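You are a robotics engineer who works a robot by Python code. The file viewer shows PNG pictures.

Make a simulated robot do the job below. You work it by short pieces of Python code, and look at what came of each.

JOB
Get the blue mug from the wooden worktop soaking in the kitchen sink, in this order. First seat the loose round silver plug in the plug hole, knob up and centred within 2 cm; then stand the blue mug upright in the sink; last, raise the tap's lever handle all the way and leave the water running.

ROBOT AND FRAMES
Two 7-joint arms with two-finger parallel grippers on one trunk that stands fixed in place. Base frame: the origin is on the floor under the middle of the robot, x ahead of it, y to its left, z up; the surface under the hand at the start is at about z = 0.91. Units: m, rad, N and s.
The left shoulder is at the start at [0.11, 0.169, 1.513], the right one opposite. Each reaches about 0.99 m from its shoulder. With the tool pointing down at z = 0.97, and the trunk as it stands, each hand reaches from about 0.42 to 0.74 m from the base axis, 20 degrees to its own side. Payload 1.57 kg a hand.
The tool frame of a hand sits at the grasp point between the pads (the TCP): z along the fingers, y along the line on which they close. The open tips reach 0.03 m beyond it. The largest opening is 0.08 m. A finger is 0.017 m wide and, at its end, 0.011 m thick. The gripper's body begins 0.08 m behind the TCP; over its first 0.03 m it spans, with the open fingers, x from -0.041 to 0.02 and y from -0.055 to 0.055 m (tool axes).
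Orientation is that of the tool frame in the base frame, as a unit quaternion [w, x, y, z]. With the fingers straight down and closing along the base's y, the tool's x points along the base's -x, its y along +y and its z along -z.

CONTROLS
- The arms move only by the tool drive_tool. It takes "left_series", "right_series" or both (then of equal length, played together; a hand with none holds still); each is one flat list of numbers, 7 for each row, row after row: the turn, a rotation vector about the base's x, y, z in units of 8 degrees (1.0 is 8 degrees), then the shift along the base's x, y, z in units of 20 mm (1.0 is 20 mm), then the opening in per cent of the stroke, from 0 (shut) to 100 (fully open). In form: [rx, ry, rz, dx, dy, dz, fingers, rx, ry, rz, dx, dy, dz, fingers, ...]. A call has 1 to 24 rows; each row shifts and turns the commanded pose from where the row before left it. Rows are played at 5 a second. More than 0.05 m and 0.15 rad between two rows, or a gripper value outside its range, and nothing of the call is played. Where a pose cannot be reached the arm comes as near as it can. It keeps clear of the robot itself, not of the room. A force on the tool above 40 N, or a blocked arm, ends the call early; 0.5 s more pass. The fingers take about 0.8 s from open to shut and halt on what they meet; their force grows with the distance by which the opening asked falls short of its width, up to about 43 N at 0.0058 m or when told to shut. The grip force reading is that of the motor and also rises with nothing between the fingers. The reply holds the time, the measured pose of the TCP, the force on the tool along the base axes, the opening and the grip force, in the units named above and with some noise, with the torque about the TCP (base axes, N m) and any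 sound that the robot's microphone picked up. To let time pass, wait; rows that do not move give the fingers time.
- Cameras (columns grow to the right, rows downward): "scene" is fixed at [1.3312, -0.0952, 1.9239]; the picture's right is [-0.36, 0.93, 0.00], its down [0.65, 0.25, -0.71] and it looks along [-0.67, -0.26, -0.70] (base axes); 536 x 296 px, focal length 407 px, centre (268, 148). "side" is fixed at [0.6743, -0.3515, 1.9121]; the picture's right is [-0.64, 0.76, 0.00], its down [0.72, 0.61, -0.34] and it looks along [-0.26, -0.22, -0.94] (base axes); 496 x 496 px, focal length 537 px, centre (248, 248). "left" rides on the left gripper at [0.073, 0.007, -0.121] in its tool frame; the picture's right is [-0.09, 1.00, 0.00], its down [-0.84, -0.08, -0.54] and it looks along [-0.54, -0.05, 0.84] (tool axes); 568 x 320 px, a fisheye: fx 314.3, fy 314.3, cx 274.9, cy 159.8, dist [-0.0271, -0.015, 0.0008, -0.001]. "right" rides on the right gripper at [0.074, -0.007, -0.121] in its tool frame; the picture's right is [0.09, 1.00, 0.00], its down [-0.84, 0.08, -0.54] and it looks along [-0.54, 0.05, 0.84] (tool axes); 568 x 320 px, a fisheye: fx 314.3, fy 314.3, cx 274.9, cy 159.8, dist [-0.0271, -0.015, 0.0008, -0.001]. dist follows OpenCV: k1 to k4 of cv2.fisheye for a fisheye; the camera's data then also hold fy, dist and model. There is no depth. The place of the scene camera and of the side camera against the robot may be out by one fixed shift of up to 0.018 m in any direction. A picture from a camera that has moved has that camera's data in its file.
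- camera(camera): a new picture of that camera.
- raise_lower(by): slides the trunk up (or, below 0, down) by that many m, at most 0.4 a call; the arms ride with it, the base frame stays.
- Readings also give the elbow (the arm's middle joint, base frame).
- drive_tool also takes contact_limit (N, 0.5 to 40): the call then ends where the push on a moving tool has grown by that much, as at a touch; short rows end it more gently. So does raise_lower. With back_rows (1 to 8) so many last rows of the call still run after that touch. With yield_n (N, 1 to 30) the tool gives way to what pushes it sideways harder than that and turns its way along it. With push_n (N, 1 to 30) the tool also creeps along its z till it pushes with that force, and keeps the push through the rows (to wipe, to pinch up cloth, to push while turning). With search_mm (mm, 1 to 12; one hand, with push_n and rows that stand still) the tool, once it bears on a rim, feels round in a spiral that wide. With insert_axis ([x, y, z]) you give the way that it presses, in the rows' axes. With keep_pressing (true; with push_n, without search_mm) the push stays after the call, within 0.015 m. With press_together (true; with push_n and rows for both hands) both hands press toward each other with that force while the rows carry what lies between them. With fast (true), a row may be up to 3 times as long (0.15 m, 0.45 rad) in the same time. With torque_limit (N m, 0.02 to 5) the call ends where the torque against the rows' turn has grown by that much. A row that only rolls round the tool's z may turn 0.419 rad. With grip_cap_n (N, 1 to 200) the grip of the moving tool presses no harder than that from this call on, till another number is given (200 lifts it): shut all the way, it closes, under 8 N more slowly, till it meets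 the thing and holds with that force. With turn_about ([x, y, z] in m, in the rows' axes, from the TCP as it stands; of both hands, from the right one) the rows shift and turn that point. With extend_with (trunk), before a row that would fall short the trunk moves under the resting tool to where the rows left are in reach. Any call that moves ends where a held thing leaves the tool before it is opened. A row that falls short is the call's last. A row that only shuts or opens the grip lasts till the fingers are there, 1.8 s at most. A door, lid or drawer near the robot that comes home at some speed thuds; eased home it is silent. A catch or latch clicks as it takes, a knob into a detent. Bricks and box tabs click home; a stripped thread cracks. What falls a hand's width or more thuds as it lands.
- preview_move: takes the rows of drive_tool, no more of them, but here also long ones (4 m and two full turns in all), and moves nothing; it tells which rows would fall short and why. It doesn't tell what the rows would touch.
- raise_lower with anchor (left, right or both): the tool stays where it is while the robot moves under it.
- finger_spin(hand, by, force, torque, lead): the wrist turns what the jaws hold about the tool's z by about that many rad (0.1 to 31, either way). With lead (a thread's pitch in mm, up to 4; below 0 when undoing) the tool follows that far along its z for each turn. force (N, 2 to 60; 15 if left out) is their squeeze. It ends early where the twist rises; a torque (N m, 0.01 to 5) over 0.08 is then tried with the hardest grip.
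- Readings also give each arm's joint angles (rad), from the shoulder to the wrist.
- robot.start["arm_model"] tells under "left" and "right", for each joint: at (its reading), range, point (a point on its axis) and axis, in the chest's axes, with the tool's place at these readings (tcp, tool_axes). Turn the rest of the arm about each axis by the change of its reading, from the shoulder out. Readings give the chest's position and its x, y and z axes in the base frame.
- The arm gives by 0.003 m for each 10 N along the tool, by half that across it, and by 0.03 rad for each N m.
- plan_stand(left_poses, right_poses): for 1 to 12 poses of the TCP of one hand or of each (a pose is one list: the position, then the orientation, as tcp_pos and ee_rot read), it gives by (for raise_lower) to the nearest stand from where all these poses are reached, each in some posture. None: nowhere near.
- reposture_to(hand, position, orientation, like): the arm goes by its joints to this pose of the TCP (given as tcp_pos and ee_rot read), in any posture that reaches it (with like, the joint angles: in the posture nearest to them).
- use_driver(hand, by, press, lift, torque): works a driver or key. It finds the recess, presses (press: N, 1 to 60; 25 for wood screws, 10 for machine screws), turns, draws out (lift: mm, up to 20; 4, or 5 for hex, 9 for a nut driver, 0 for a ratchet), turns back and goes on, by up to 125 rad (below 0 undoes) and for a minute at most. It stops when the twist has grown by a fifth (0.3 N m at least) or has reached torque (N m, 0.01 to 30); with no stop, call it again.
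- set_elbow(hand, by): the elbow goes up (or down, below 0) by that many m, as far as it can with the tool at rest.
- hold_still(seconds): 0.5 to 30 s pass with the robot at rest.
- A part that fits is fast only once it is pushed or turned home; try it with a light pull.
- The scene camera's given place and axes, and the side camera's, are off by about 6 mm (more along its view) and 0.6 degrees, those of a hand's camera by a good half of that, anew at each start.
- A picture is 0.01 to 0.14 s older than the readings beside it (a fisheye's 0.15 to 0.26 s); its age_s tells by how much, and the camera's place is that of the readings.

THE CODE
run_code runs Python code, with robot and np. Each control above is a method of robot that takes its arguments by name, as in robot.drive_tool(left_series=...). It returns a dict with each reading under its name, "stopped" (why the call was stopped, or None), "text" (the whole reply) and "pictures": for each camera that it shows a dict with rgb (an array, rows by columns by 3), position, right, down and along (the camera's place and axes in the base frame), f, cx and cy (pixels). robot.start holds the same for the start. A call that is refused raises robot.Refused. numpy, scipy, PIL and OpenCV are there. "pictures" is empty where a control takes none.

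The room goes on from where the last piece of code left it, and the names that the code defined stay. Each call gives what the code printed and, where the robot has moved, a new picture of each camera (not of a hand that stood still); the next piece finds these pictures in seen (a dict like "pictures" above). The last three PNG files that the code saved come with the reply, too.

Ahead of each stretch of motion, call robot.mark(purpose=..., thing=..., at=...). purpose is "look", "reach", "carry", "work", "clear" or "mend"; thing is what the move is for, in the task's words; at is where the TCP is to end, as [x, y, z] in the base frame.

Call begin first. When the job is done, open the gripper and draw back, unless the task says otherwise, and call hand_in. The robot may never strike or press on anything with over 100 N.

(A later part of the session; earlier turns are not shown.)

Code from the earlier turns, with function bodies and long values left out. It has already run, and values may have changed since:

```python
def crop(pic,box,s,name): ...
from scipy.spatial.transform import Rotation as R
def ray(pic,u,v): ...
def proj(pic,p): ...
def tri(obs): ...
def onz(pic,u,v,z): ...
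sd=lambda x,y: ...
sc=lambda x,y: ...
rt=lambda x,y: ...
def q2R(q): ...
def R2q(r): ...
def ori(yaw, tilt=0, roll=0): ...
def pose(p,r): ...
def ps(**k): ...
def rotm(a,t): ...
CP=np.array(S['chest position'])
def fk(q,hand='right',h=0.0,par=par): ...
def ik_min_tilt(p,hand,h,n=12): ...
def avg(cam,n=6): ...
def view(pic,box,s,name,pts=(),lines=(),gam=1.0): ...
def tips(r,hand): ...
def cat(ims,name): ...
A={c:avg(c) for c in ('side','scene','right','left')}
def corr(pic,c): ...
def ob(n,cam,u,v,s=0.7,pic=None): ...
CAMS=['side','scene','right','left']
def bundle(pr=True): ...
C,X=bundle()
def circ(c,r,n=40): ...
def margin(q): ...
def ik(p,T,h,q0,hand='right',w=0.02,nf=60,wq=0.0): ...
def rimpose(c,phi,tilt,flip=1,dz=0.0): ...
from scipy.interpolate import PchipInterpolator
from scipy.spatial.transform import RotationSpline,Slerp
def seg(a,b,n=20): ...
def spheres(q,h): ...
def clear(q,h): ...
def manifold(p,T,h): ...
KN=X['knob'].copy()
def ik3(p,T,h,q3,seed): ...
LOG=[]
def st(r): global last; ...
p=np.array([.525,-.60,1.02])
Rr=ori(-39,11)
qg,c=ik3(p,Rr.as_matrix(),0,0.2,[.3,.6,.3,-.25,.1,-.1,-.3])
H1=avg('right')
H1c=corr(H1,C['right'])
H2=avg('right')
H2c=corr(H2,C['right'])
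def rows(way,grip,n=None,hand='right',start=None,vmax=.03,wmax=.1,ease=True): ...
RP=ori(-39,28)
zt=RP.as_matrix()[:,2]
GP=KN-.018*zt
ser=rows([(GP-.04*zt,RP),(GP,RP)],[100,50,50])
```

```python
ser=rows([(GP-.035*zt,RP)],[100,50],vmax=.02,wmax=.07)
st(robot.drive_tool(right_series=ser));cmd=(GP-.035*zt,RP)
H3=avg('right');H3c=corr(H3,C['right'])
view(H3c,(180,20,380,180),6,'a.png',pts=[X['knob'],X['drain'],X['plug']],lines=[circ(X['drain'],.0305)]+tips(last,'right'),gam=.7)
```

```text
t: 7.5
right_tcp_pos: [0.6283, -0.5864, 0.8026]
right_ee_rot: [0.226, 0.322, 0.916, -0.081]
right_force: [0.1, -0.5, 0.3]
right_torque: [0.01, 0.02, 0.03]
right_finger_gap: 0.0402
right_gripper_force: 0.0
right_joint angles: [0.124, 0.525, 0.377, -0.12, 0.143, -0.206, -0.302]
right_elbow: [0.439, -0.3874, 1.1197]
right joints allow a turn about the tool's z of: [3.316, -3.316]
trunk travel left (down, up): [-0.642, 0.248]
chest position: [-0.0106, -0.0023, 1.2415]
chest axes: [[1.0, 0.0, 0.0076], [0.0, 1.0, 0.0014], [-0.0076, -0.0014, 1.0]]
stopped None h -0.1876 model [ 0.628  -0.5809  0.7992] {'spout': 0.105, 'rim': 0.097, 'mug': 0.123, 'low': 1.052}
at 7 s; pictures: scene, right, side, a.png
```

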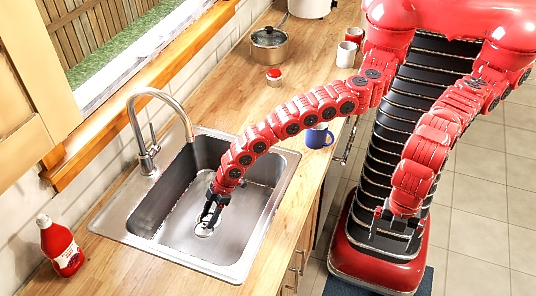

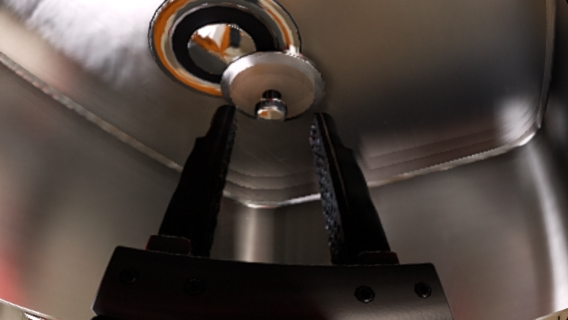

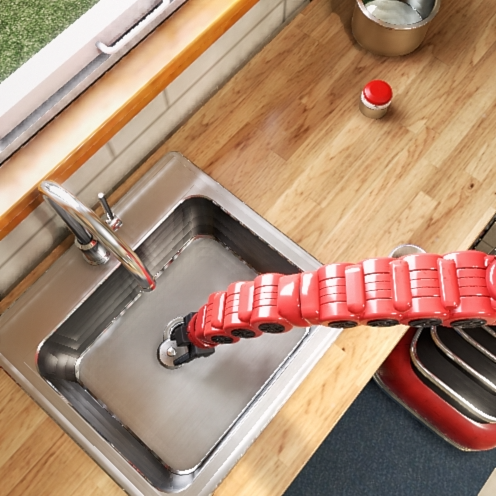

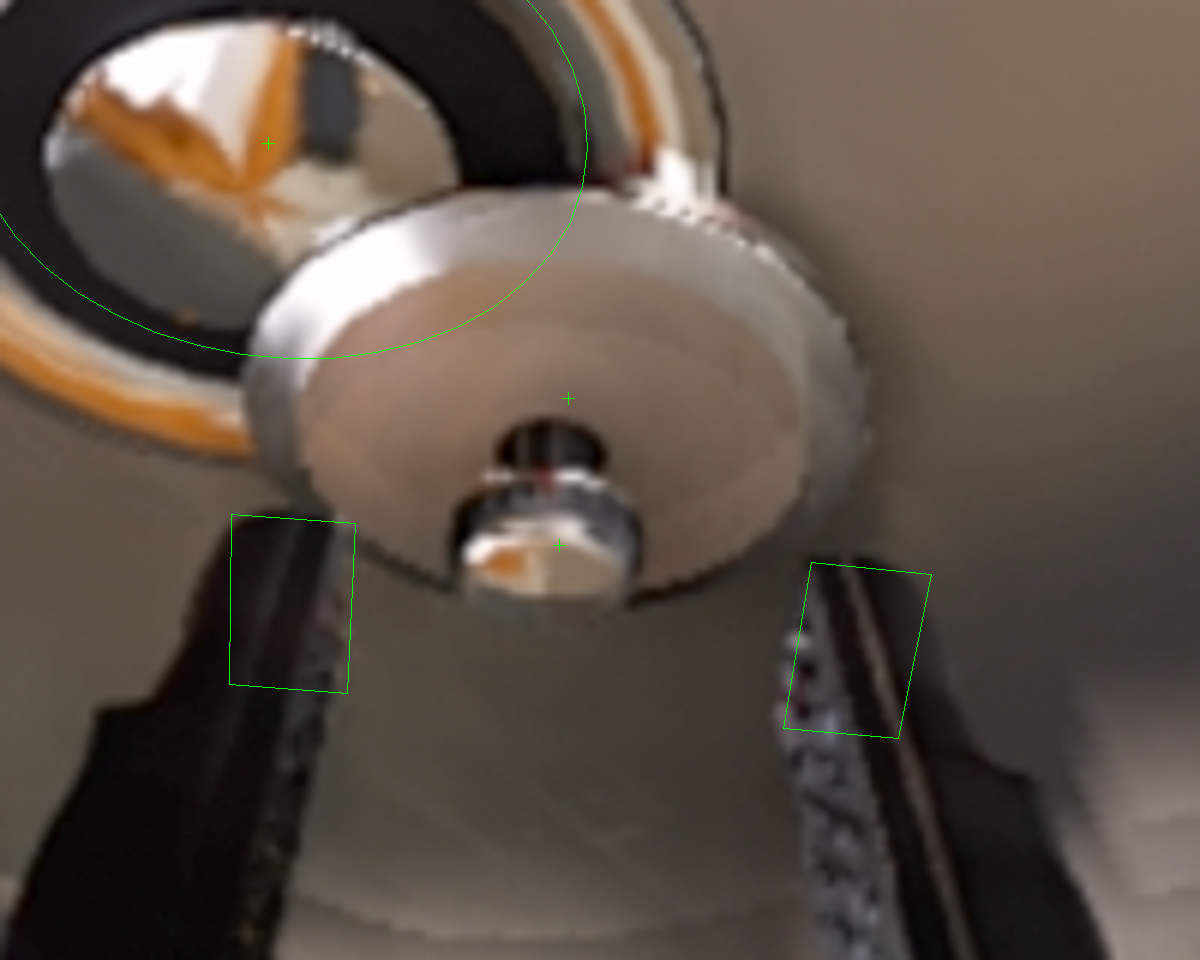

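```python
ob('knob','right',255+72.0,5+74.5,.7,H1);ob('knob','right',255+870/9,85+922/9,.8,H2);ob('knob','right',180+545/6,20+572/6,.8,H3)
ob('drain','right',255+50.6,5+44.3,.7,H1);ob('drain','right',255+585/9,85+503/9,1,H2);ob('drain','right',180+252/6,20+182/6,1.5,H3)
ob('disc','right',255+70.8,5+68.3,.7,H1);ob('disc','right',180+552/6,20+452/6,1,H3);ob('disc','side',173.0,352.4,1)
C,X=bundle();B={c:corr(A[c],C[c]) for c in CAMS}
KN=X['knob'];DR=X['drain']
L=[circ(KN,.0075),circ(X['disc'],.025),circ(DR,.0305),circ(X['disc']-[0,0,.005],.031)]
cat([view(corr(H3,C['right']),(180,20,340,140),6,None,lines=L,gam=.7),view(corr(H1,C['right']),(265,10,355,100),8,None,lines=L)],'a.png')
```

```text
cost 8.321420090444935 63 []
side [-0.0064  0.0029  0.007   0.0001 -0.0062  0.0011]
scene [-0.0064 -0.0046  0.014   0.0008 -0.0007  0.0057]
right [ 0.0007 -0.0004 -0.0011 -0.0024 -0.0035  0.0013]
left [ 0.0006  0.     -0.0007 -0.0012 -0.0045 -0.0048]
c1 [ 0.3395 -0.3613  0.901 ]
c2 [ 0.8673 -0.3625  0.9111]
disc [ 0.6459 -0.6042  0.7459]
drain [ 0.604 -0.611  0.737]
knob [ 0.6472 -0.6052  0.7601]
knot [ 0.4425 -0.3319  0.9051]
lbase [ 0.5443 -0.8133  0.9775]
ltip [ 0.5388 -0.8121  1.071 ]
mug [ 0.2703 -0.3326  1.0001]
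plug [ 0.6468 -0.6046  0.7404]
spout [ 0.6055 -0.6255  1.1106]
at 7 s; pictures: a.png
```

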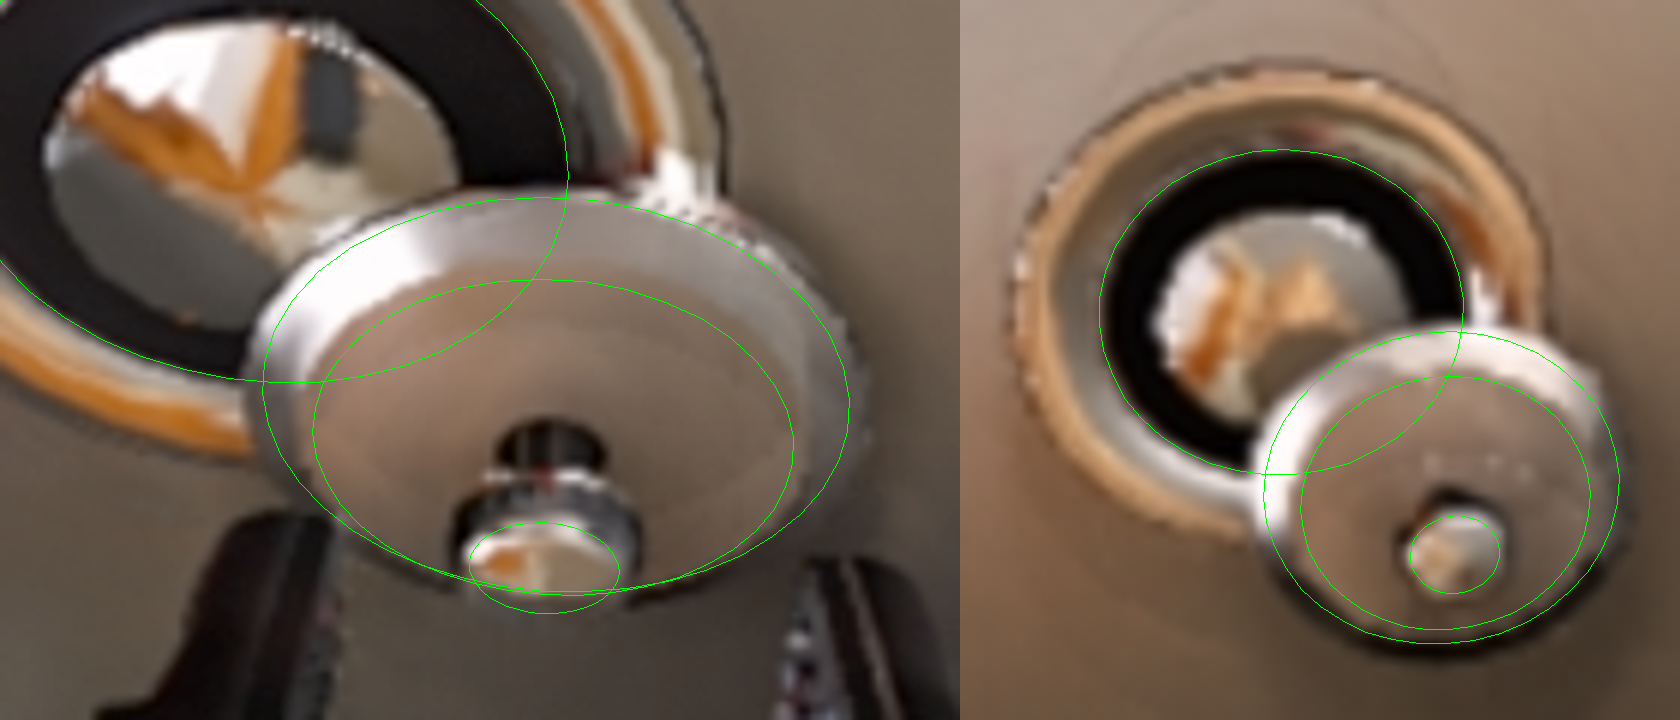

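```python
KC=np.array([.6468,-.6048,.756]);GP=KC-.0228*zt;print(GP)
ser=rows([(GP,RP)],[50,42],n=5)
st(robot.drive_tool(right_series=ser,contact_limit=4))
H4=avg('right',3)
view(corr(H4,C['right']),(180,20,380,180),6,'a.png',pts=[KC],lines=tips(last,'right'),gam=.6)
```

```text
[ 0.63848147 -0.59806378  0.77613121]
t: 9.6
right_tcp_pos: [0.6376, -0.5979, 0.7766]
right_ee_rot: [0.227, 0.324, 0.915, -0.079]
right_force: [-0.2, 0.2, 2.1]
right_torque: [0.0, 0.02, 0.01]
right_finger_gap: 0.0347
right_gripper_force: 0.0
right_joint angles: [0.276, 0.447, 0.26, -0.03, 0.206, -0.258, -0.187]
right_elbow: [0.4325, -0.3938, 1.0712]
right joints allow a turn about the tool's z of: [3.142, -2.967]
trunk travel left (down, up): [-0.639, 0.251]
chest position: [-0.0097, -0.0015, 1.2424]
chest axes: [[1.0, 0.0, 0.0079], [0.0, 1.0, 0.0012], [-0.0079, -0.0012, 1.0]]
stopped in row 5 (right hand): the force on the tool changed by as much as was asked; the commanded pose now lies on the row's line, as far along as the tool got
stopped stopped in row 5 (right hand): the force on the tool changed by as much as was asked; the commanded pose now lies on the row's line, as far along as the tool got h -0.1867 model [ 0.6359 -0.5919  0.7719] {'spout': 0.109, 'rim': 0.106, 'mug': 0.069, 'low': 1.011}
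at 10 s; pictures: scene, right, left, side, a.png
```

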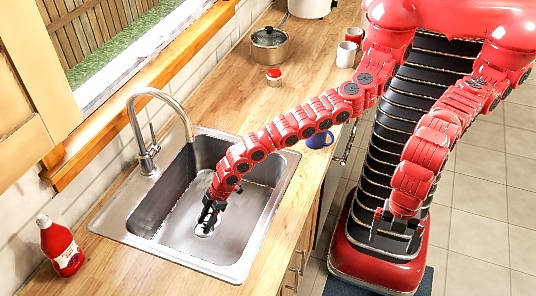

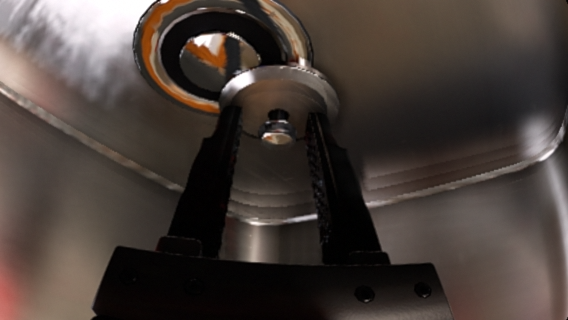

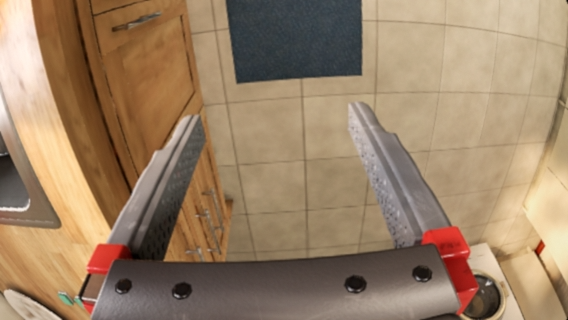

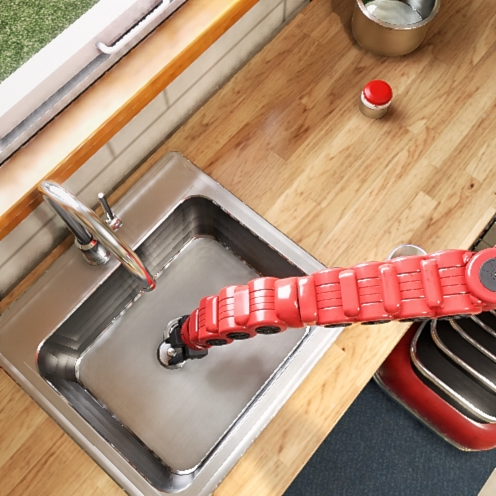

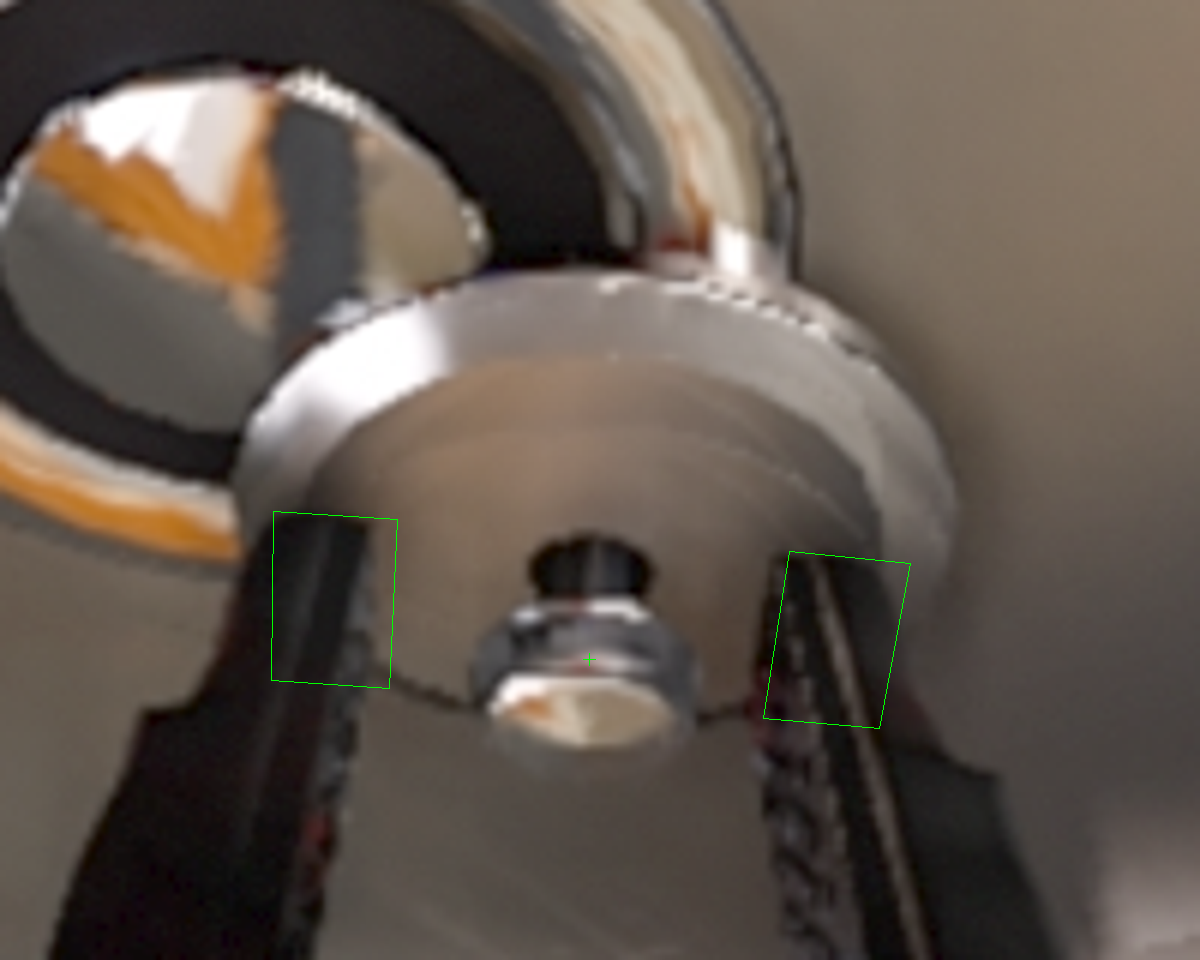

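```python
st(robot.drive_tool(right_series=[0,0,0,0,0,0.03,30, 0,0,0,0,0,0,0],grip_cap_n=25))
H5=avg('right',3)
view(corr(H5,C['right']),(180,20,380,180),6,'a.png',pts=[KC],lines=tips(last,'right'),gam=.6)
```

```text
t: 11.2
right_tcp_pos: [0.6385, -0.5985, 0.7772]
right_ee_rot: [0.231, 0.325, 0.914, -0.078]
right_force: [0.0, -0.6, -0.4]
right_torque: [0.01, 0.04, 0.0]
right_finger_gap: 0.0196
right_gripper_force: 22.6
right_joint angles: [0.265, 0.449, 0.267, -0.035, 0.218, -0.253, -0.201]
right_elbow: [0.4354, -0.3932, 1.0733]
right joints allow a turn about the tool's z of: [3.142, -2.967]
trunk travel left (down, up): [-0.639, 0.251]
chest position: [-0.0094, -0.0018, 1.2423]
chest axes: [[1.0, 0.0, 0.0076], [0.0, 1.0, 0.0014], [-0.0076, -0.0014, 1.0]]
stopped None h -0.1868 model [ 0.6363 -0.5904  0.771 ] {'spout': 0.111, 'rim': 0.105, 'mug': 0.07, 'low': 1.011}
at 11 s; pictures: scene, right, side, a.png
```

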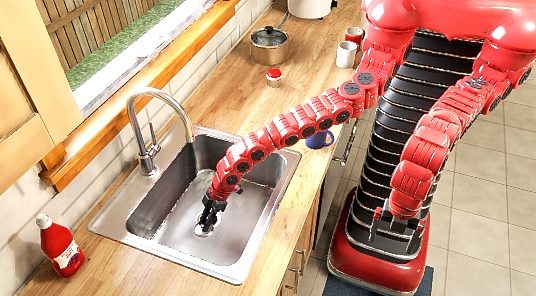

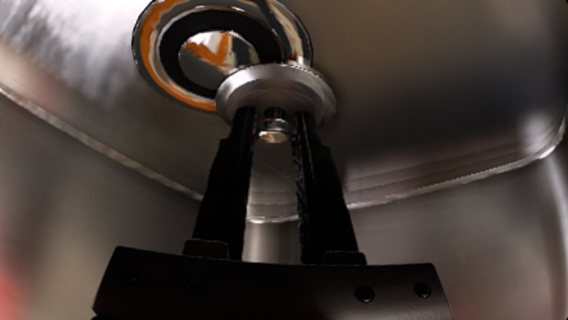

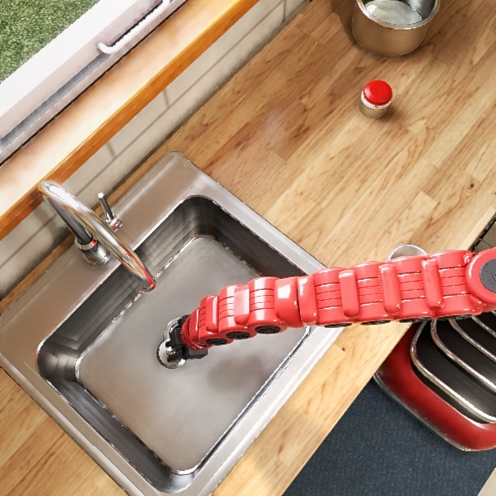

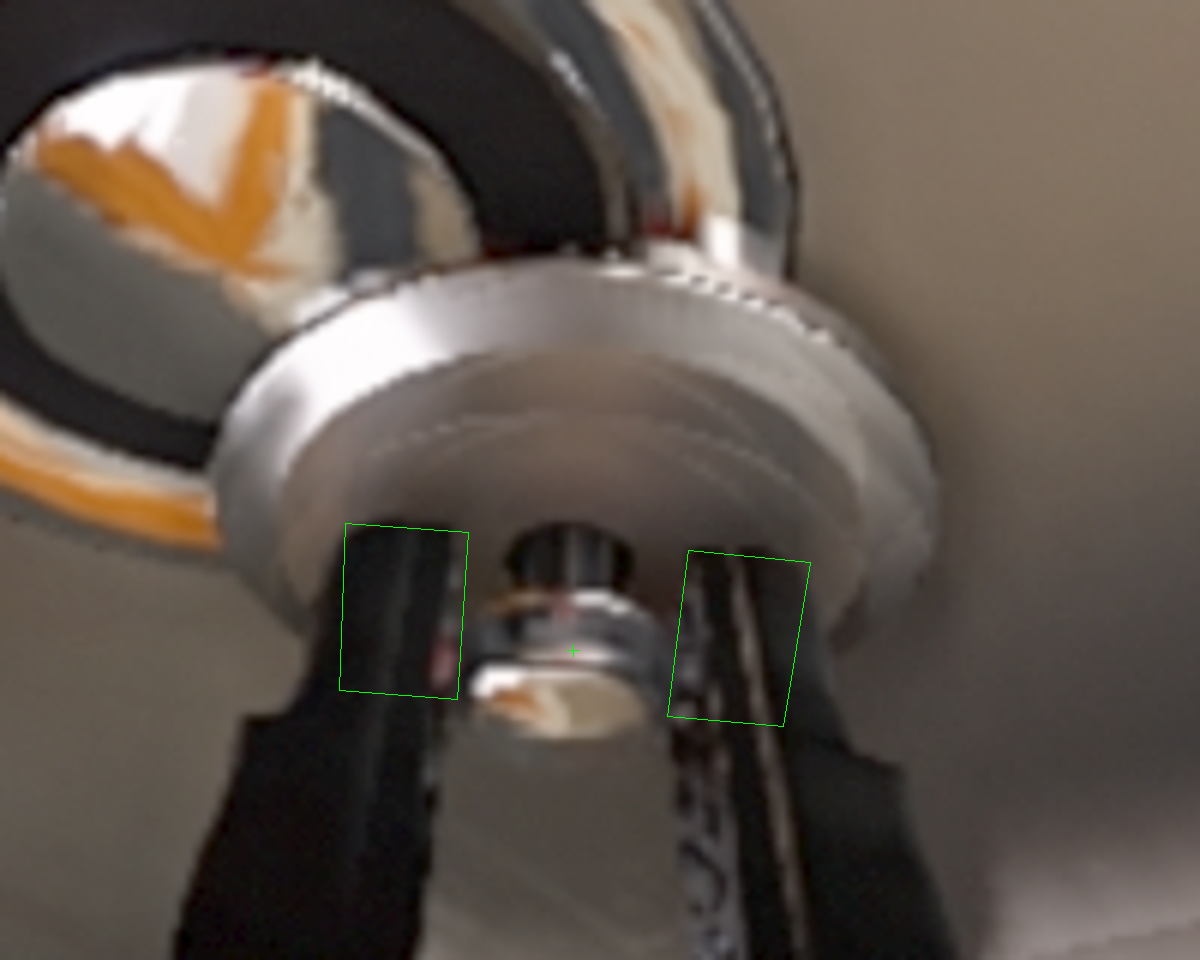

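```python
p0=np.array(last['right_tcp_pos']);dl=np.array([-.0422,-.0063,0])
robot.mark(purpose='carry',thing='round silver plug',at=(p0+dl).tolist())
ser=rows([(p0+[0,0,.013]+.08*dl,RP),(p0+dl*.6+[0,0,.016],RP),(p0+dl+[0,0,.011],RP)],0,n=8)
st(robot.drive_tool(right_series=ser))
H6=avg('right',3)
view(corr(H6,C['right']),(180,10,380,170),6,'a.png',pts=[KC+np.array(last['right_tcp_pos'])-p0,DR],lines=[circ(DR,.0305),circ(DR,.046)],gam=.6)
```

```text
t: 14.1
right_tcp_pos: [0.5963, -0.6044, 0.7892]
right_ee_rot: [0.227, 0.325, 0.914, -0.083]
right_force: [0.0, 0.0, -0.4]
right_torque: [0.0, 0.0, 0.01]
right_finger_gap: 0.0196
right_gripper_force: 22.9
right_joint angles: [0.161, 0.534, 0.401, -0.15, 0.204, -0.178, -0.442]
right_elbow: [0.4232, -0.4, 1.1197]
right joints allow a turn about the tool's z of: [3.491, -3.316]
trunk travel left (down, up): [-0.639, 0.251]
chest position: [-0.0094, -0.0018, 1.2424]
chest axes: [[1.0, 0.0, 0.0077], [0.0, 1.0, 0.0014], [-0.0077, -0.0014, 1.0]]
stopped None h -0.1867 model [ 0.5956 -0.5964  0.784 ] {'spout': 0.114, 'rim': 0.111, 'mug': 0.124, 'low': 1.047}
at 14 s; pictures: scene, right, side, a.png
```

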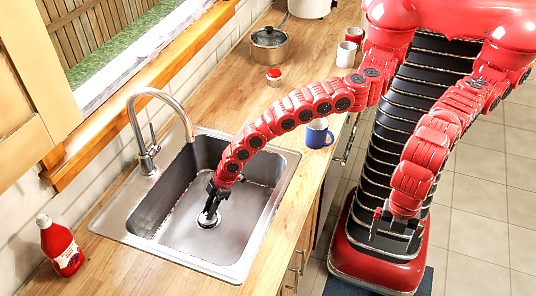

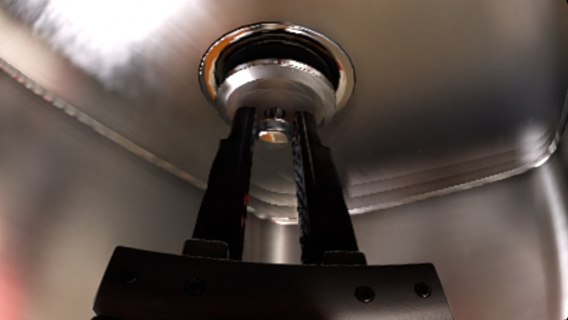

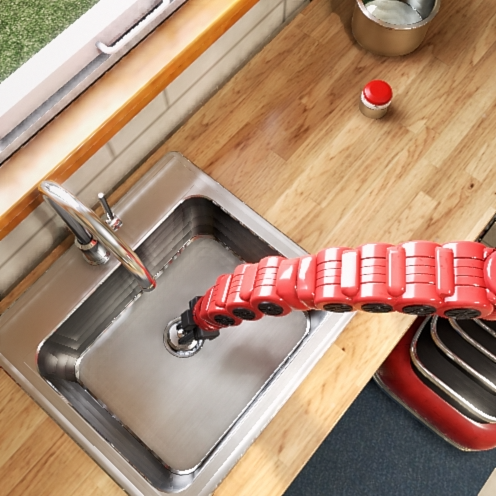

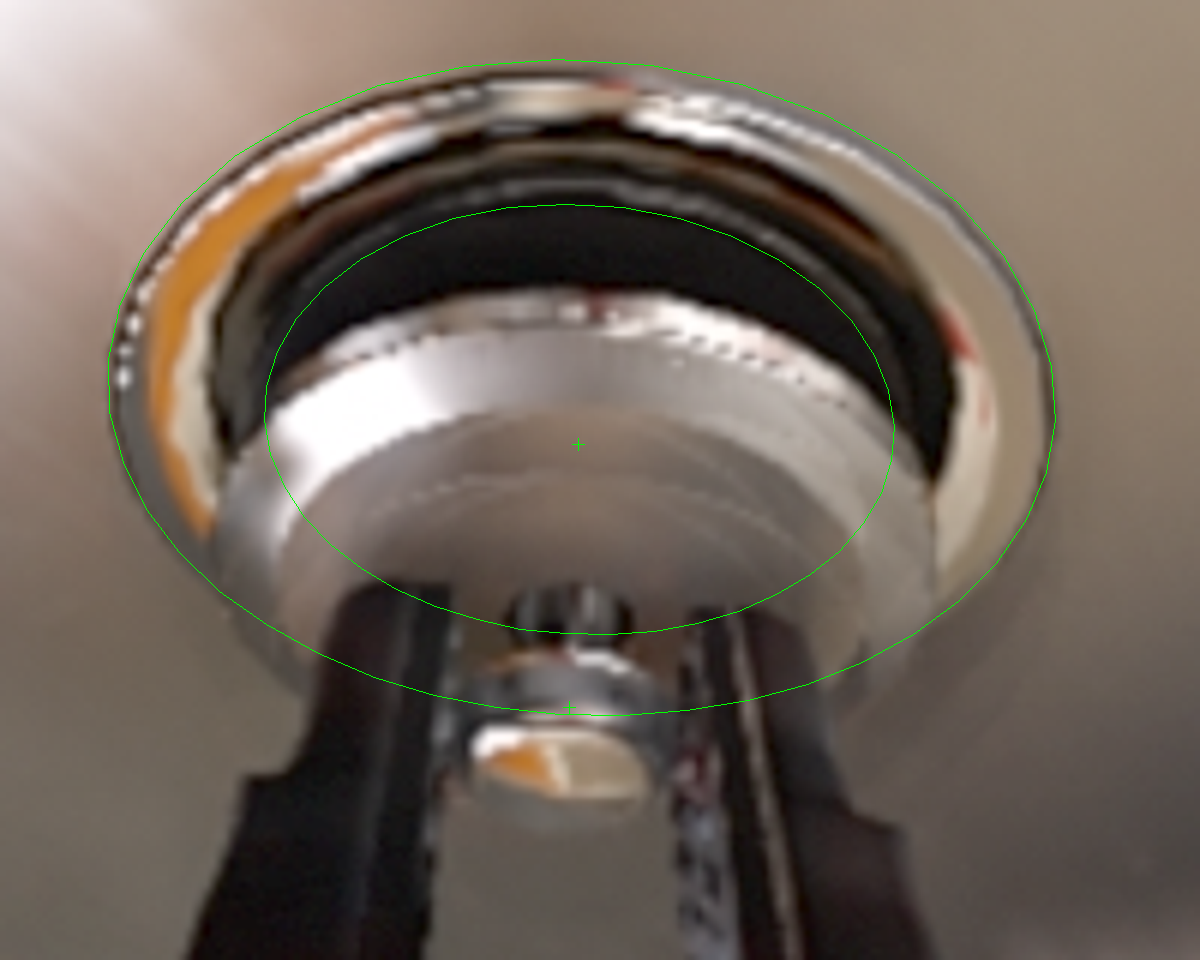

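```python
st(robot.drive_tool(right_series=[0,0,0,0,0,-0.2,0]*2+[0,0,0,0,0,-0.1,0]*8,contact_limit=5))
H7=avg('right',3)
view(corr(H7,C['right']),(180,10,380,170),6,'a.png',pts=[KC+np.array(last['right_tcp_pos'])-p0,DR],lines=[circ(DR,.046)],gam=.6)
```

```text
t: 16.0
right_tcp_pos: [0.5968, -0.6036, 0.7776]
right_ee_rot: [0.23, 0.325, 0.914, -0.081]
right_force: [-0.5, -1.6, 3.4]
right_torque: [-0.06, 0.02, 0.01]
right_finger_gap: 0.0196
right_gripper_force: 22.3
right_joint angles: [0.187, 0.522, 0.38, -0.148, 0.25, -0.171, -0.456]
right_elbow: [0.4211, -0.4075, 1.1098]
right joints allow a turn about the tool's z of: [3.491, -3.316]
trunk travel left (down, up): [-0.641, 0.249]
chest position: [-0.01, -0.0016, 1.2423]
chest axes: [[1.0, -0.0001, 0.0081], [0.0001, 1.0, 0.0013], [-0.0081, -0.0013, 1.0]]
stopped in row 7 (right hand): the force on the tool changed by as much as was asked; the commanded pose now lies on the row's line, as far along as the tool got
stopped stopped in row 7 (right hand): the force on the tool changed by as much as was asked; the commanded pose now lies on the row's line, as far along as the tool got h -0.1868 model [ 0.595  -0.5969  0.7718] {'spout': 0.122, 'rim': 0.112, 'mug': 0.115, 'low': 1.035}
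at 16 s; pictures: scene, right, side, a.png
```

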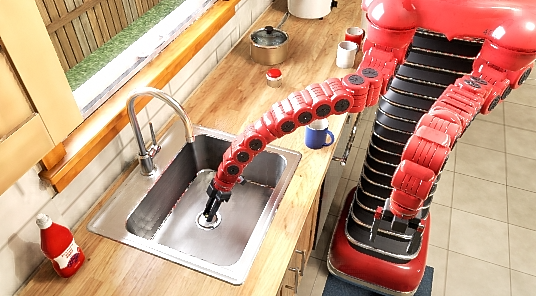

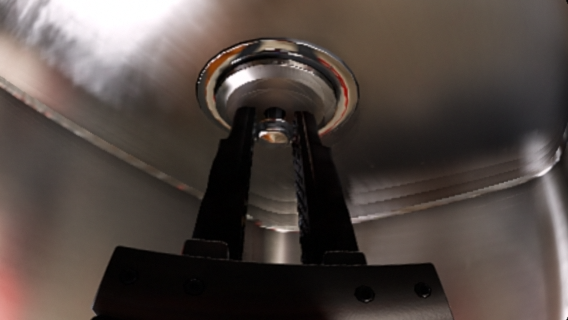

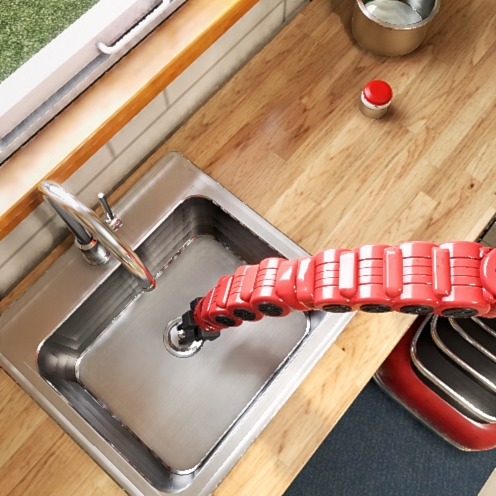

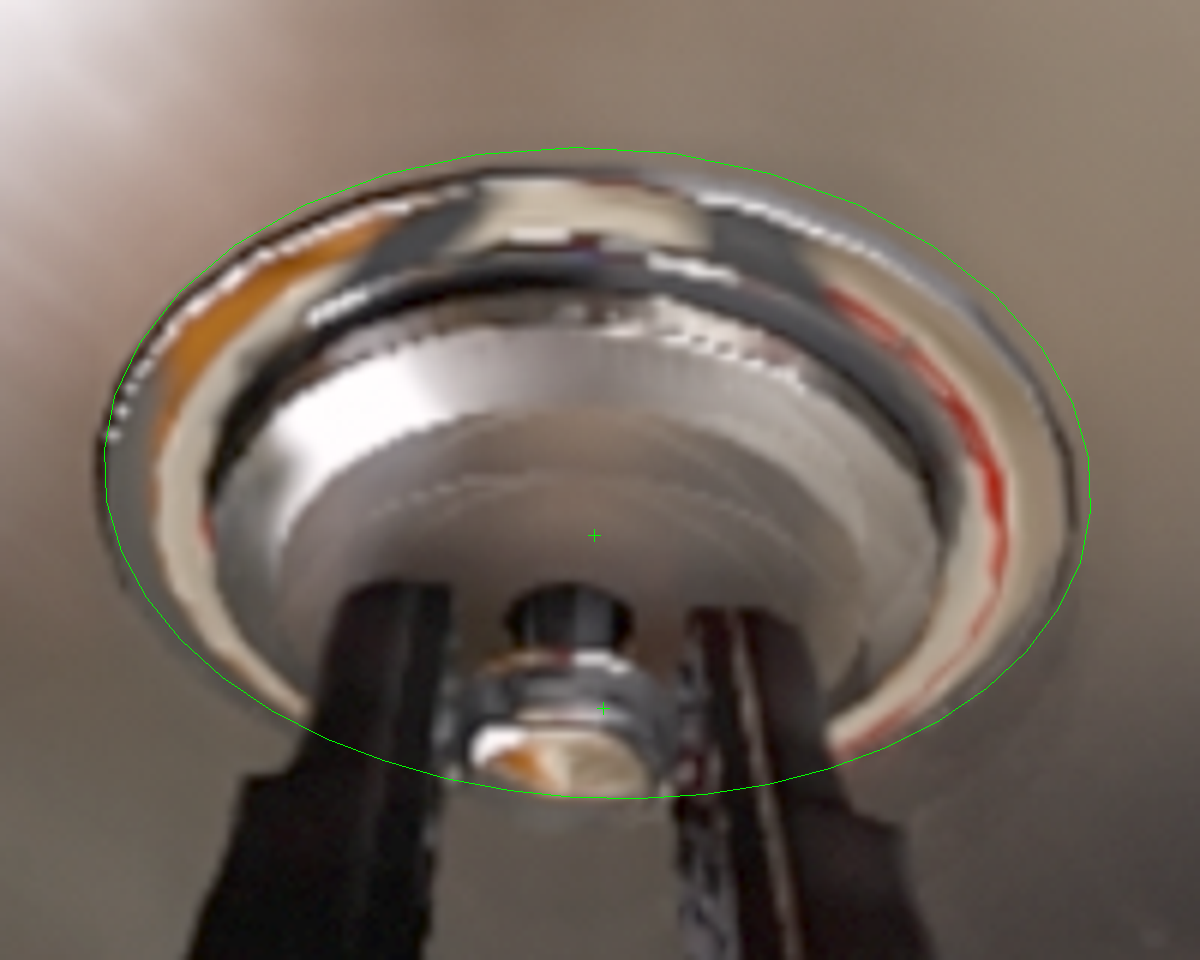

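```python
robot.mark(purpose='work',thing='round silver plug',at=[0.5968,-0.6036,0.777])
st(robot.drive_tool(right_series=[0,0,0,0,0,-0.06,0]*2))
MUG=X['mug'].copy()
for phi in (-30,-45,-60):
  for tl_ in (15,20,25,30):
    p,T=rimpose(MUG,phi,tl_,-1,0.0)
    o=[]
    for dz in (0,.05):
        q,e1,e2=ik(p+[0,0,dz],T,.06,np.array([1.1,0,.5,.56,1.57,-.6,-1.]));o.append((q.round(2),round(margin(q),2),round(e1,4)))
    print(phi,tl_,o,(R.from_matrix(T)*ori(phi+90,tl_).inv()).magnitude().round(3),ps(right_poses=[pose(p,R.from_matrix(T)),pose(p+[0,0,.05],R.from_matrix(T))]))
```

```text
t: 16.7
right_tcp_pos: [0.5969, -0.6034, 0.7775]
right_ee_rot: [0.229, 0.323, 0.915, -0.082]
right_force: [-0.2, 0.3, 8.3]
right_torque: [0.02, -0.09, 0.01]
right_finger_gap: 0.0196
right_gripper_force: 22.4
right_joint angles: [0.187, 0.518, 0.377, -0.145, 0.25, -0.173, -0.449]
right_elbow: [0.4228, -0.4041, 1.1084]
right joints allow a turn about the tool's z of: [3.491, -3.316]
trunk travel left (down, up): [-0.641, 0.249]
chest position: [-0.0114, 0.0001, 1.2431]
chest axes: [[1.0, 0.0002, 0.0087], [-0.0002, 1.0, 0.0004], [-0.0087, -0.0004, 1.0]]
stopped None h -0.186 model [ 0.5944 -0.5962  0.7697] {'spout': 0.123, 'rim': 0.111, 'mug': 0.114, 'low': 1.034}
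Traceback (most recent call last):
  File "code24", line 11, in <module>
    print(phi,tl_,o,(R.from_matrix(T)*ori(phi+90,tl_).inv()).magnitude().round(3),ps(right_poses=[pose(p,R.from_matrix(T)),pose(p+[0,0,.05],R.from_matrix(T))]))
                    ^^^^^^^^^^^^^^^^^^^^^^^^^^^^^^^^^^^^^^^^^^^^^^^^^^^^^^^^^^
AttributeError: 'float' object has no attribute 'round'
at 17 s; pictures: scene, side
```

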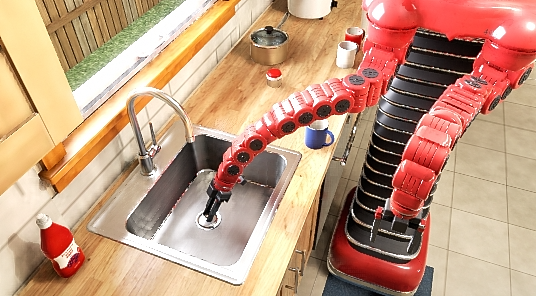

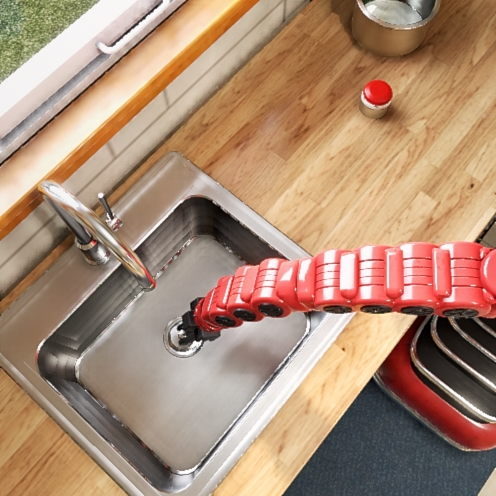

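```python
for phi in (-30,-45,-60):
  for tl_ in (15,20,25,30):
    p,T=rimpose(MUG,phi,tl_,-1,0.0)
    o=[]
    for dz in (0,.05):
        q,e1,e2=ik(p+[0,0,dz],T,.06,np.array([1.1,0,.5,.56,1.57,-.6,-1.]));o.append((q.round(2),round(margin(q),2),round(e1,4)))
    print(phi,tl_,o,round((R.from_matrix(T)*ori(phi+90,tl_).inv()).magnitude(),3),ps(right_poses=[pose(p,R.from_matrix(T)),pose(p+[0,0,.05],R.from_matrix(T))]))
print('retreat')
for p,tl_ in (([.535,-.565,.825],10),([.52,-.55,.83],5),([.55,-.565,.82],15)):
  for q3 in (.45,.55):
    qg,c=ik3(np.array(p),ori(-39,tl_).as_matrix(),-.187,q3,[.1,.55,.45,-.15,.1,-.3,-.3]);print(p,qg.round(2),round(c,6),clear(qg,-.187),min(clear(qg,h)['spout'] for h in np.linspace(.06,-.2,14)))
```

```text
-30 15 [(array([ 0.99,  0.01,  0.54,  0.6 ,  1.51, -0.62, -1.19]), 0.17, np.float64(0.0)), (array([ 1.08,  0.07,  0.57,  0.63,  1.73, -0.64, -1.06]), 0.07, np.float64(0.0001))] 0.0 by: 0.1
-30 20 [(array([ 1.01,  0.02,  0.53,  0.58,  1.56, -0.62, -1.27]), 0.18, np.float64(0.0)), (array([ 1.1 ,  0.06,  0.56,  0.61,  1.77, -0.64, -1.14]), 0.13, np.float64(0.0))] 0.0 by: 0.1
-30 25 [(array([ 1.02,  0.02,  0.52,  0.55,  1.62, -0.62, -1.35]), 0.19, np.float64(0.0)), (array([ 1.11,  0.06,  0.55,  0.58,  1.8 , -0.64, -1.22]), 0.13, np.float64(0.0))] 0.0 by: 0.1
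-30 30 [(array([ 1.01,  0.02,  0.52,  0.52,  1.67, -0.62, -1.43]), 0.19, np.float64(0.0)), (array([ 1.1 ,  0.06,  0.55,  0.56,  1.84, -0.64, -1.3 ]), 0.14, np.float64(0.0))] 0.0 by: 0.1
-45 15 [(array([ 1.08,  0.01,  0.53,  0.61,  1.47, -0.61, -0.98]), 0.13, np.float64(0.0)), (array([ 1.18,  0.06,  0.55,  0.64,  1.7 , -0.63, -0.85]), 0.0, np.float64(0.0001))] 0.0 by: None
-45 20 [(array([ 1.12,  0.  ,  0.51,  0.6 ,  1.52, -0.6 , -1.07]), 0.2, np.float64(0.0)), (array([ 1.22,  0.05,  0.54,  0.63,  1.72, -0.62, -0.94]), 0.07, np.float64(0.0001))] 0.0 by: 0.2
-45 25 [(array([ 1.15,  0.  ,  0.5 ,  0.58,  1.56, -0.6 , -1.15]), 0.25, np.float64(0.0)), (array([ 1.25,  0.05,  0.53,  0.61,  1.76, -0.62, -1.02]), 0.14, np.float64(0.0))] 0.0 by: 0.0
-45 30 [(array([ 1.17,  0.  ,  0.49,  0.56,  1.61, -0.59, -1.24]), 0.26, np.float64(0.0)), (array([ 1.26,  0.04,  0.52,  0.59,  1.79, -0.61, -1.11]), 0.2, np.float64(0.0))] 0.0 by: 0.0
-60 15 [(array([ 1.17, -0.01,  0.52,  0.63,  1.43, -0.6 , -0.76]), 0.06, np.float64(0.0001)), (array([ 1.22,  0.06,  0.6 ,  0.65,  1.73, -0.6 , -0.64]), 0.0, np.float64(0.0029))] 0.0 by: None
-60 20 [(array([ 1.24, -0.01,  0.51,  0.62,  1.46, -0.59, -0.86]), 0.1, np.float64(0.0)), (array([ 1.31,  0.05,  0.56,  0.65,  1.72, -0.59, -0.73]), 0.0, np.float64(0.0015))] 0.0 by: 0.0
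-60 25 [(array([ 1.29, -0.02,  0.49,  0.61,  1.5 , -0.58, -0.95]), 0.16, np.float64(0.0)), (array([ 1.39,  0.03,  0.51,  0.64,  1.7 , -0.6 , -0.82]), 0.01, np.float64(0.0001))] 0.0 by: 0.0
-60 30 [(array([ 1.32, -0.02,  0.47,  0.59,  1.55, -0.57, -1.05]), 0.22, np.float64(0.0)), (array([ 1.43,  0.02,  0.5 ,  0.63,  1.73, -0.59, -0.91]), 0.08, np.float64(0.0001))] 0.0 by: 0.0
retreat
[0.535, -0.565, 0.825] [ 0.16  0.61  0.45 -0.17 -0.17 -0.3  -0.28] 0.0 {'spout': 0.084, 'rim': 0.063, 'mug': 0.161, 'low': 1.109} 0.045
[0.535, -0.565, 0.825] [-0.08  0.45  0.55  0.01  0.25 -0.45 -0.34] 6.1e-05 {'spout': 0.085, 'rim': 0.062, 'mug': 0.084, 'low': 1.067} 0.047
[0.52, -0.55, 0.83] [ 0.16  0.62  0.45 -0.17 -0.23 -0.33 -0.25] 0.0 {'spout': 0.083, 'rim': 0.06, 'mug': 0.163, 'low': 1.118} 0.057
[0.52, -0.55, 0.83] [-0.08  0.46  0.55  0.02  0.21 -0.49 -0.33] 8e-06 {'spout': 0.083, 'rim': 0.06, 'mug': 0.088, 'low': 1.073} 0.058
[0.55, -0.565, 0.82] [ 0.17  0.63  0.45 -0.21 -0.21 -0.24 -0.25] 0.0 {'spout': 0.094, 'rim': 0.069, 'mug': 0.163, 'low': 1.108} 0.044
[0.55, -0.565, 0.82] [-0.05  0.55  0.55 -0.1   0.02 -0.32 -0.38] 0.0 {'spout': 0.094, 'rim': 0.069, 'mug': 0.136, 'low': 1.086} 0.044
at 17 s; pictures: scene, side
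```

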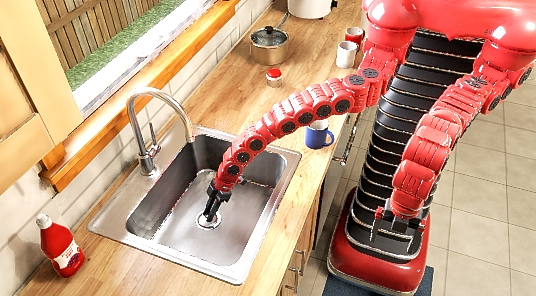

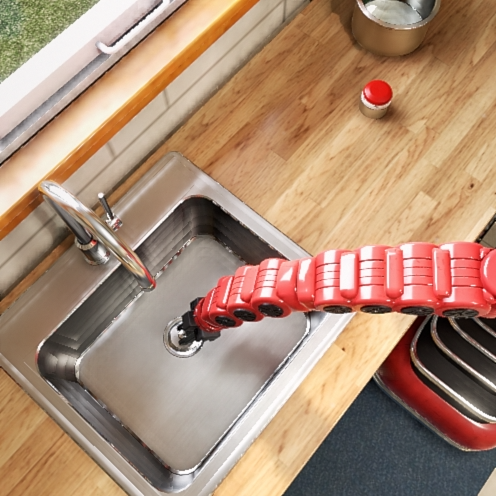

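```python
p0=np.array(last['right_tcp_pos'])
robot.mark(purpose='clear',thing='round silver plug',at=[.532,-.578,.815])
ser=[0,0,0,0,0,.1,28, 0,0,0,0,0,.04,45, 0,0,0,0,0,.02,50, 0,0,0,0,0,.03,50]
ser+=rows([(p0-.025*zt,ori(-39,25)),([.532,-.578,.815],ori(-39,10))],50,start=(p0+[0,0,.001],RP),vmax=.02,wmax=.07)
print(len(ser)/7,robot.preview_move(right_series=ser)['text'])
st(robot.drive_tool(right_series=ser))
H8=avg('right',3);S8=avg('side',3)
L=[circ(DR,.046),circ(np.r_[DR[:2],.741],.033),circ(np.r_[DR[:2],.76],.008)]
cat([view(corr(H8,C['right']),(220,70,370,200),6,None,lines=L,gam=.7),view(corr(S8,C['side']),(150,305,215,370),10,None,lines=L)],'a.png')
```

```text
11.0 every row is in reach
t: 19.5
right_tcp_pos: [0.5318, -0.5788, 0.8145]
right_ee_rot: [0.082, 0.331, 0.94, -0.031]
right_force: [-1.0, 0.0, 0.5]
right_torque: [0.01, -0.01, 0.01]
right_finger_gap: 0.0402
right_gripper_force: 0.0
right_joint angles: [0.077, 0.546, 0.478, -0.099, -0.003, -0.351, -0.36]
right_elbow: [0.4153, -0.4061, 1.1464]
right joints allow a turn about the tool's z of: [3.316, -2.793]
trunk travel left (down, up): [-0.641, 0.249]
chest position: [-0.0088, -0.0014, 1.2435]
chest axes: [[1.0, 0.0, 0.0078], [0.0, 1.0, 0.0015], [-0.0078, -0.0015, 1.0]]
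stopped None h -0.1856 model [ 0.5306 -0.5714  0.8131] {'spout': 0.088, 'rim': 0.058, 'mug': 0.134, 'low': 1.085}
at 19 s; pictures: scene, right, side, a.png
```

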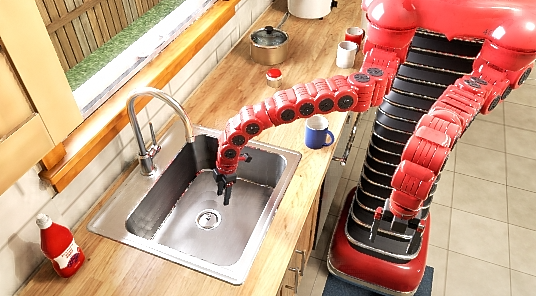

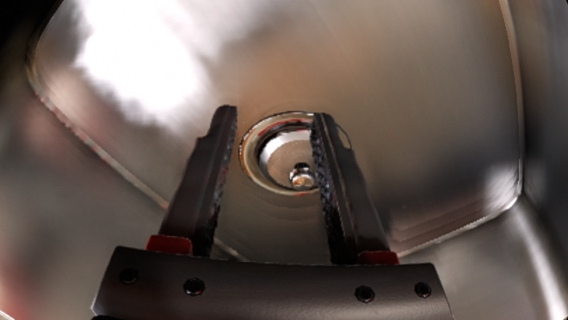

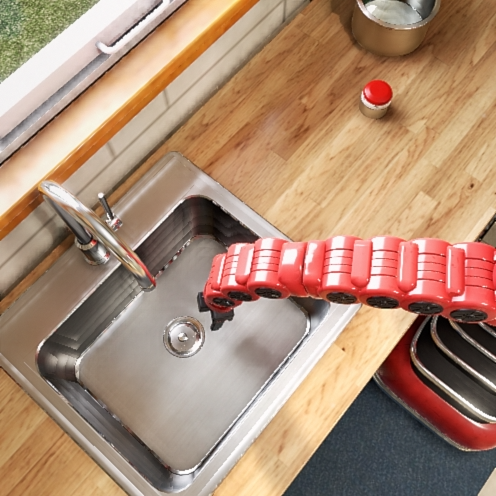

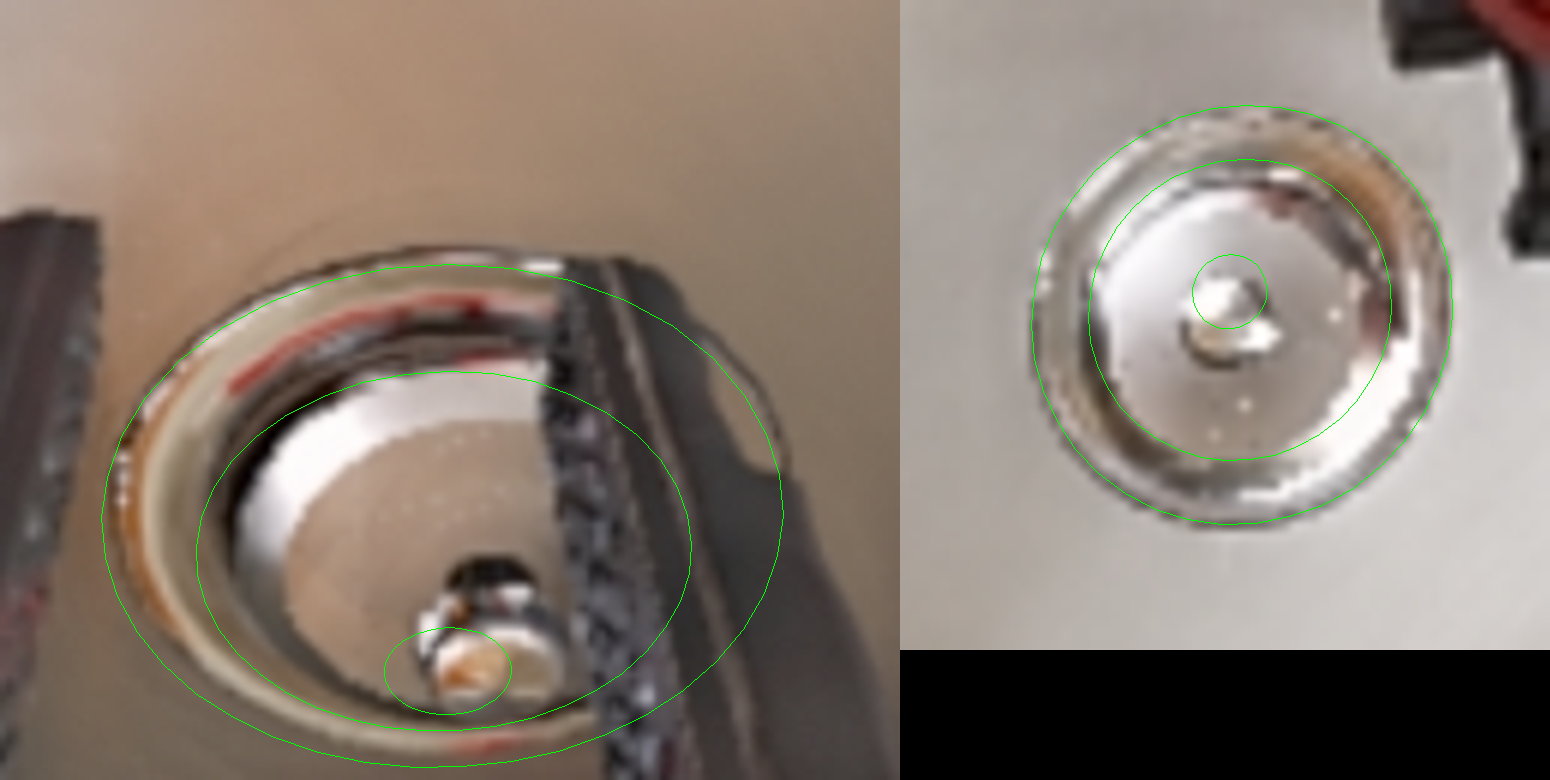

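```python
PHI=-42;TL=25
MP,MT=rimpose(MUG,PHI,TL,-1,0.0);MR=R.from_matrix(MT);mz=MT[:,2]
robot.mark(purpose='reach',thing='blue mug',at=MP.tolist())
st(robot.raise_lower(by=0.245))
PRE=MP+[0,0,.052]-np.r_[mz[:2],0]*.025
ser=rows([([.39,-.46,1.062],ori(5,18)),(PRE,MR)],50);print(len(ser)/7,robot.preview_move(right_series=ser)['text'])
```

```text
t: 23.2
right_tcp_pos: [0.5316, -0.5803, 1.0586]
right_ee_rot: [0.082, 0.331, 0.94, -0.031]
right_force: [-0.6, -0.6, 0.3]
right_torque: [-0.04, -0.01, -0.02]
right_finger_gap: 0.0402
right_gripper_force: 0.1
right_joint angles: [0.079, 0.543, 0.475, -0.094, 0.003, -0.354, -0.356]
right_elbow: [0.4162, -0.4054, 1.3902]
trunk travel left (down, up): [-0.886, 0.004]
chest position: [-0.0111, -0.001, 1.4866]
chest axes: [[1.0, -0.0001, 0.0075], [0.0001, 1.0, 0.0013], [-0.0075, -0.0013, 1.0]]
stopped None h 0.0575 model [ 0.5321 -0.5739  1.0579] {'spout': 0.042, 'rim': 0.243, 'mug': 0.253, 'low': 1.329}
20.0 every row is in reach
at 23 s; pictures: scene, right, left, side
```

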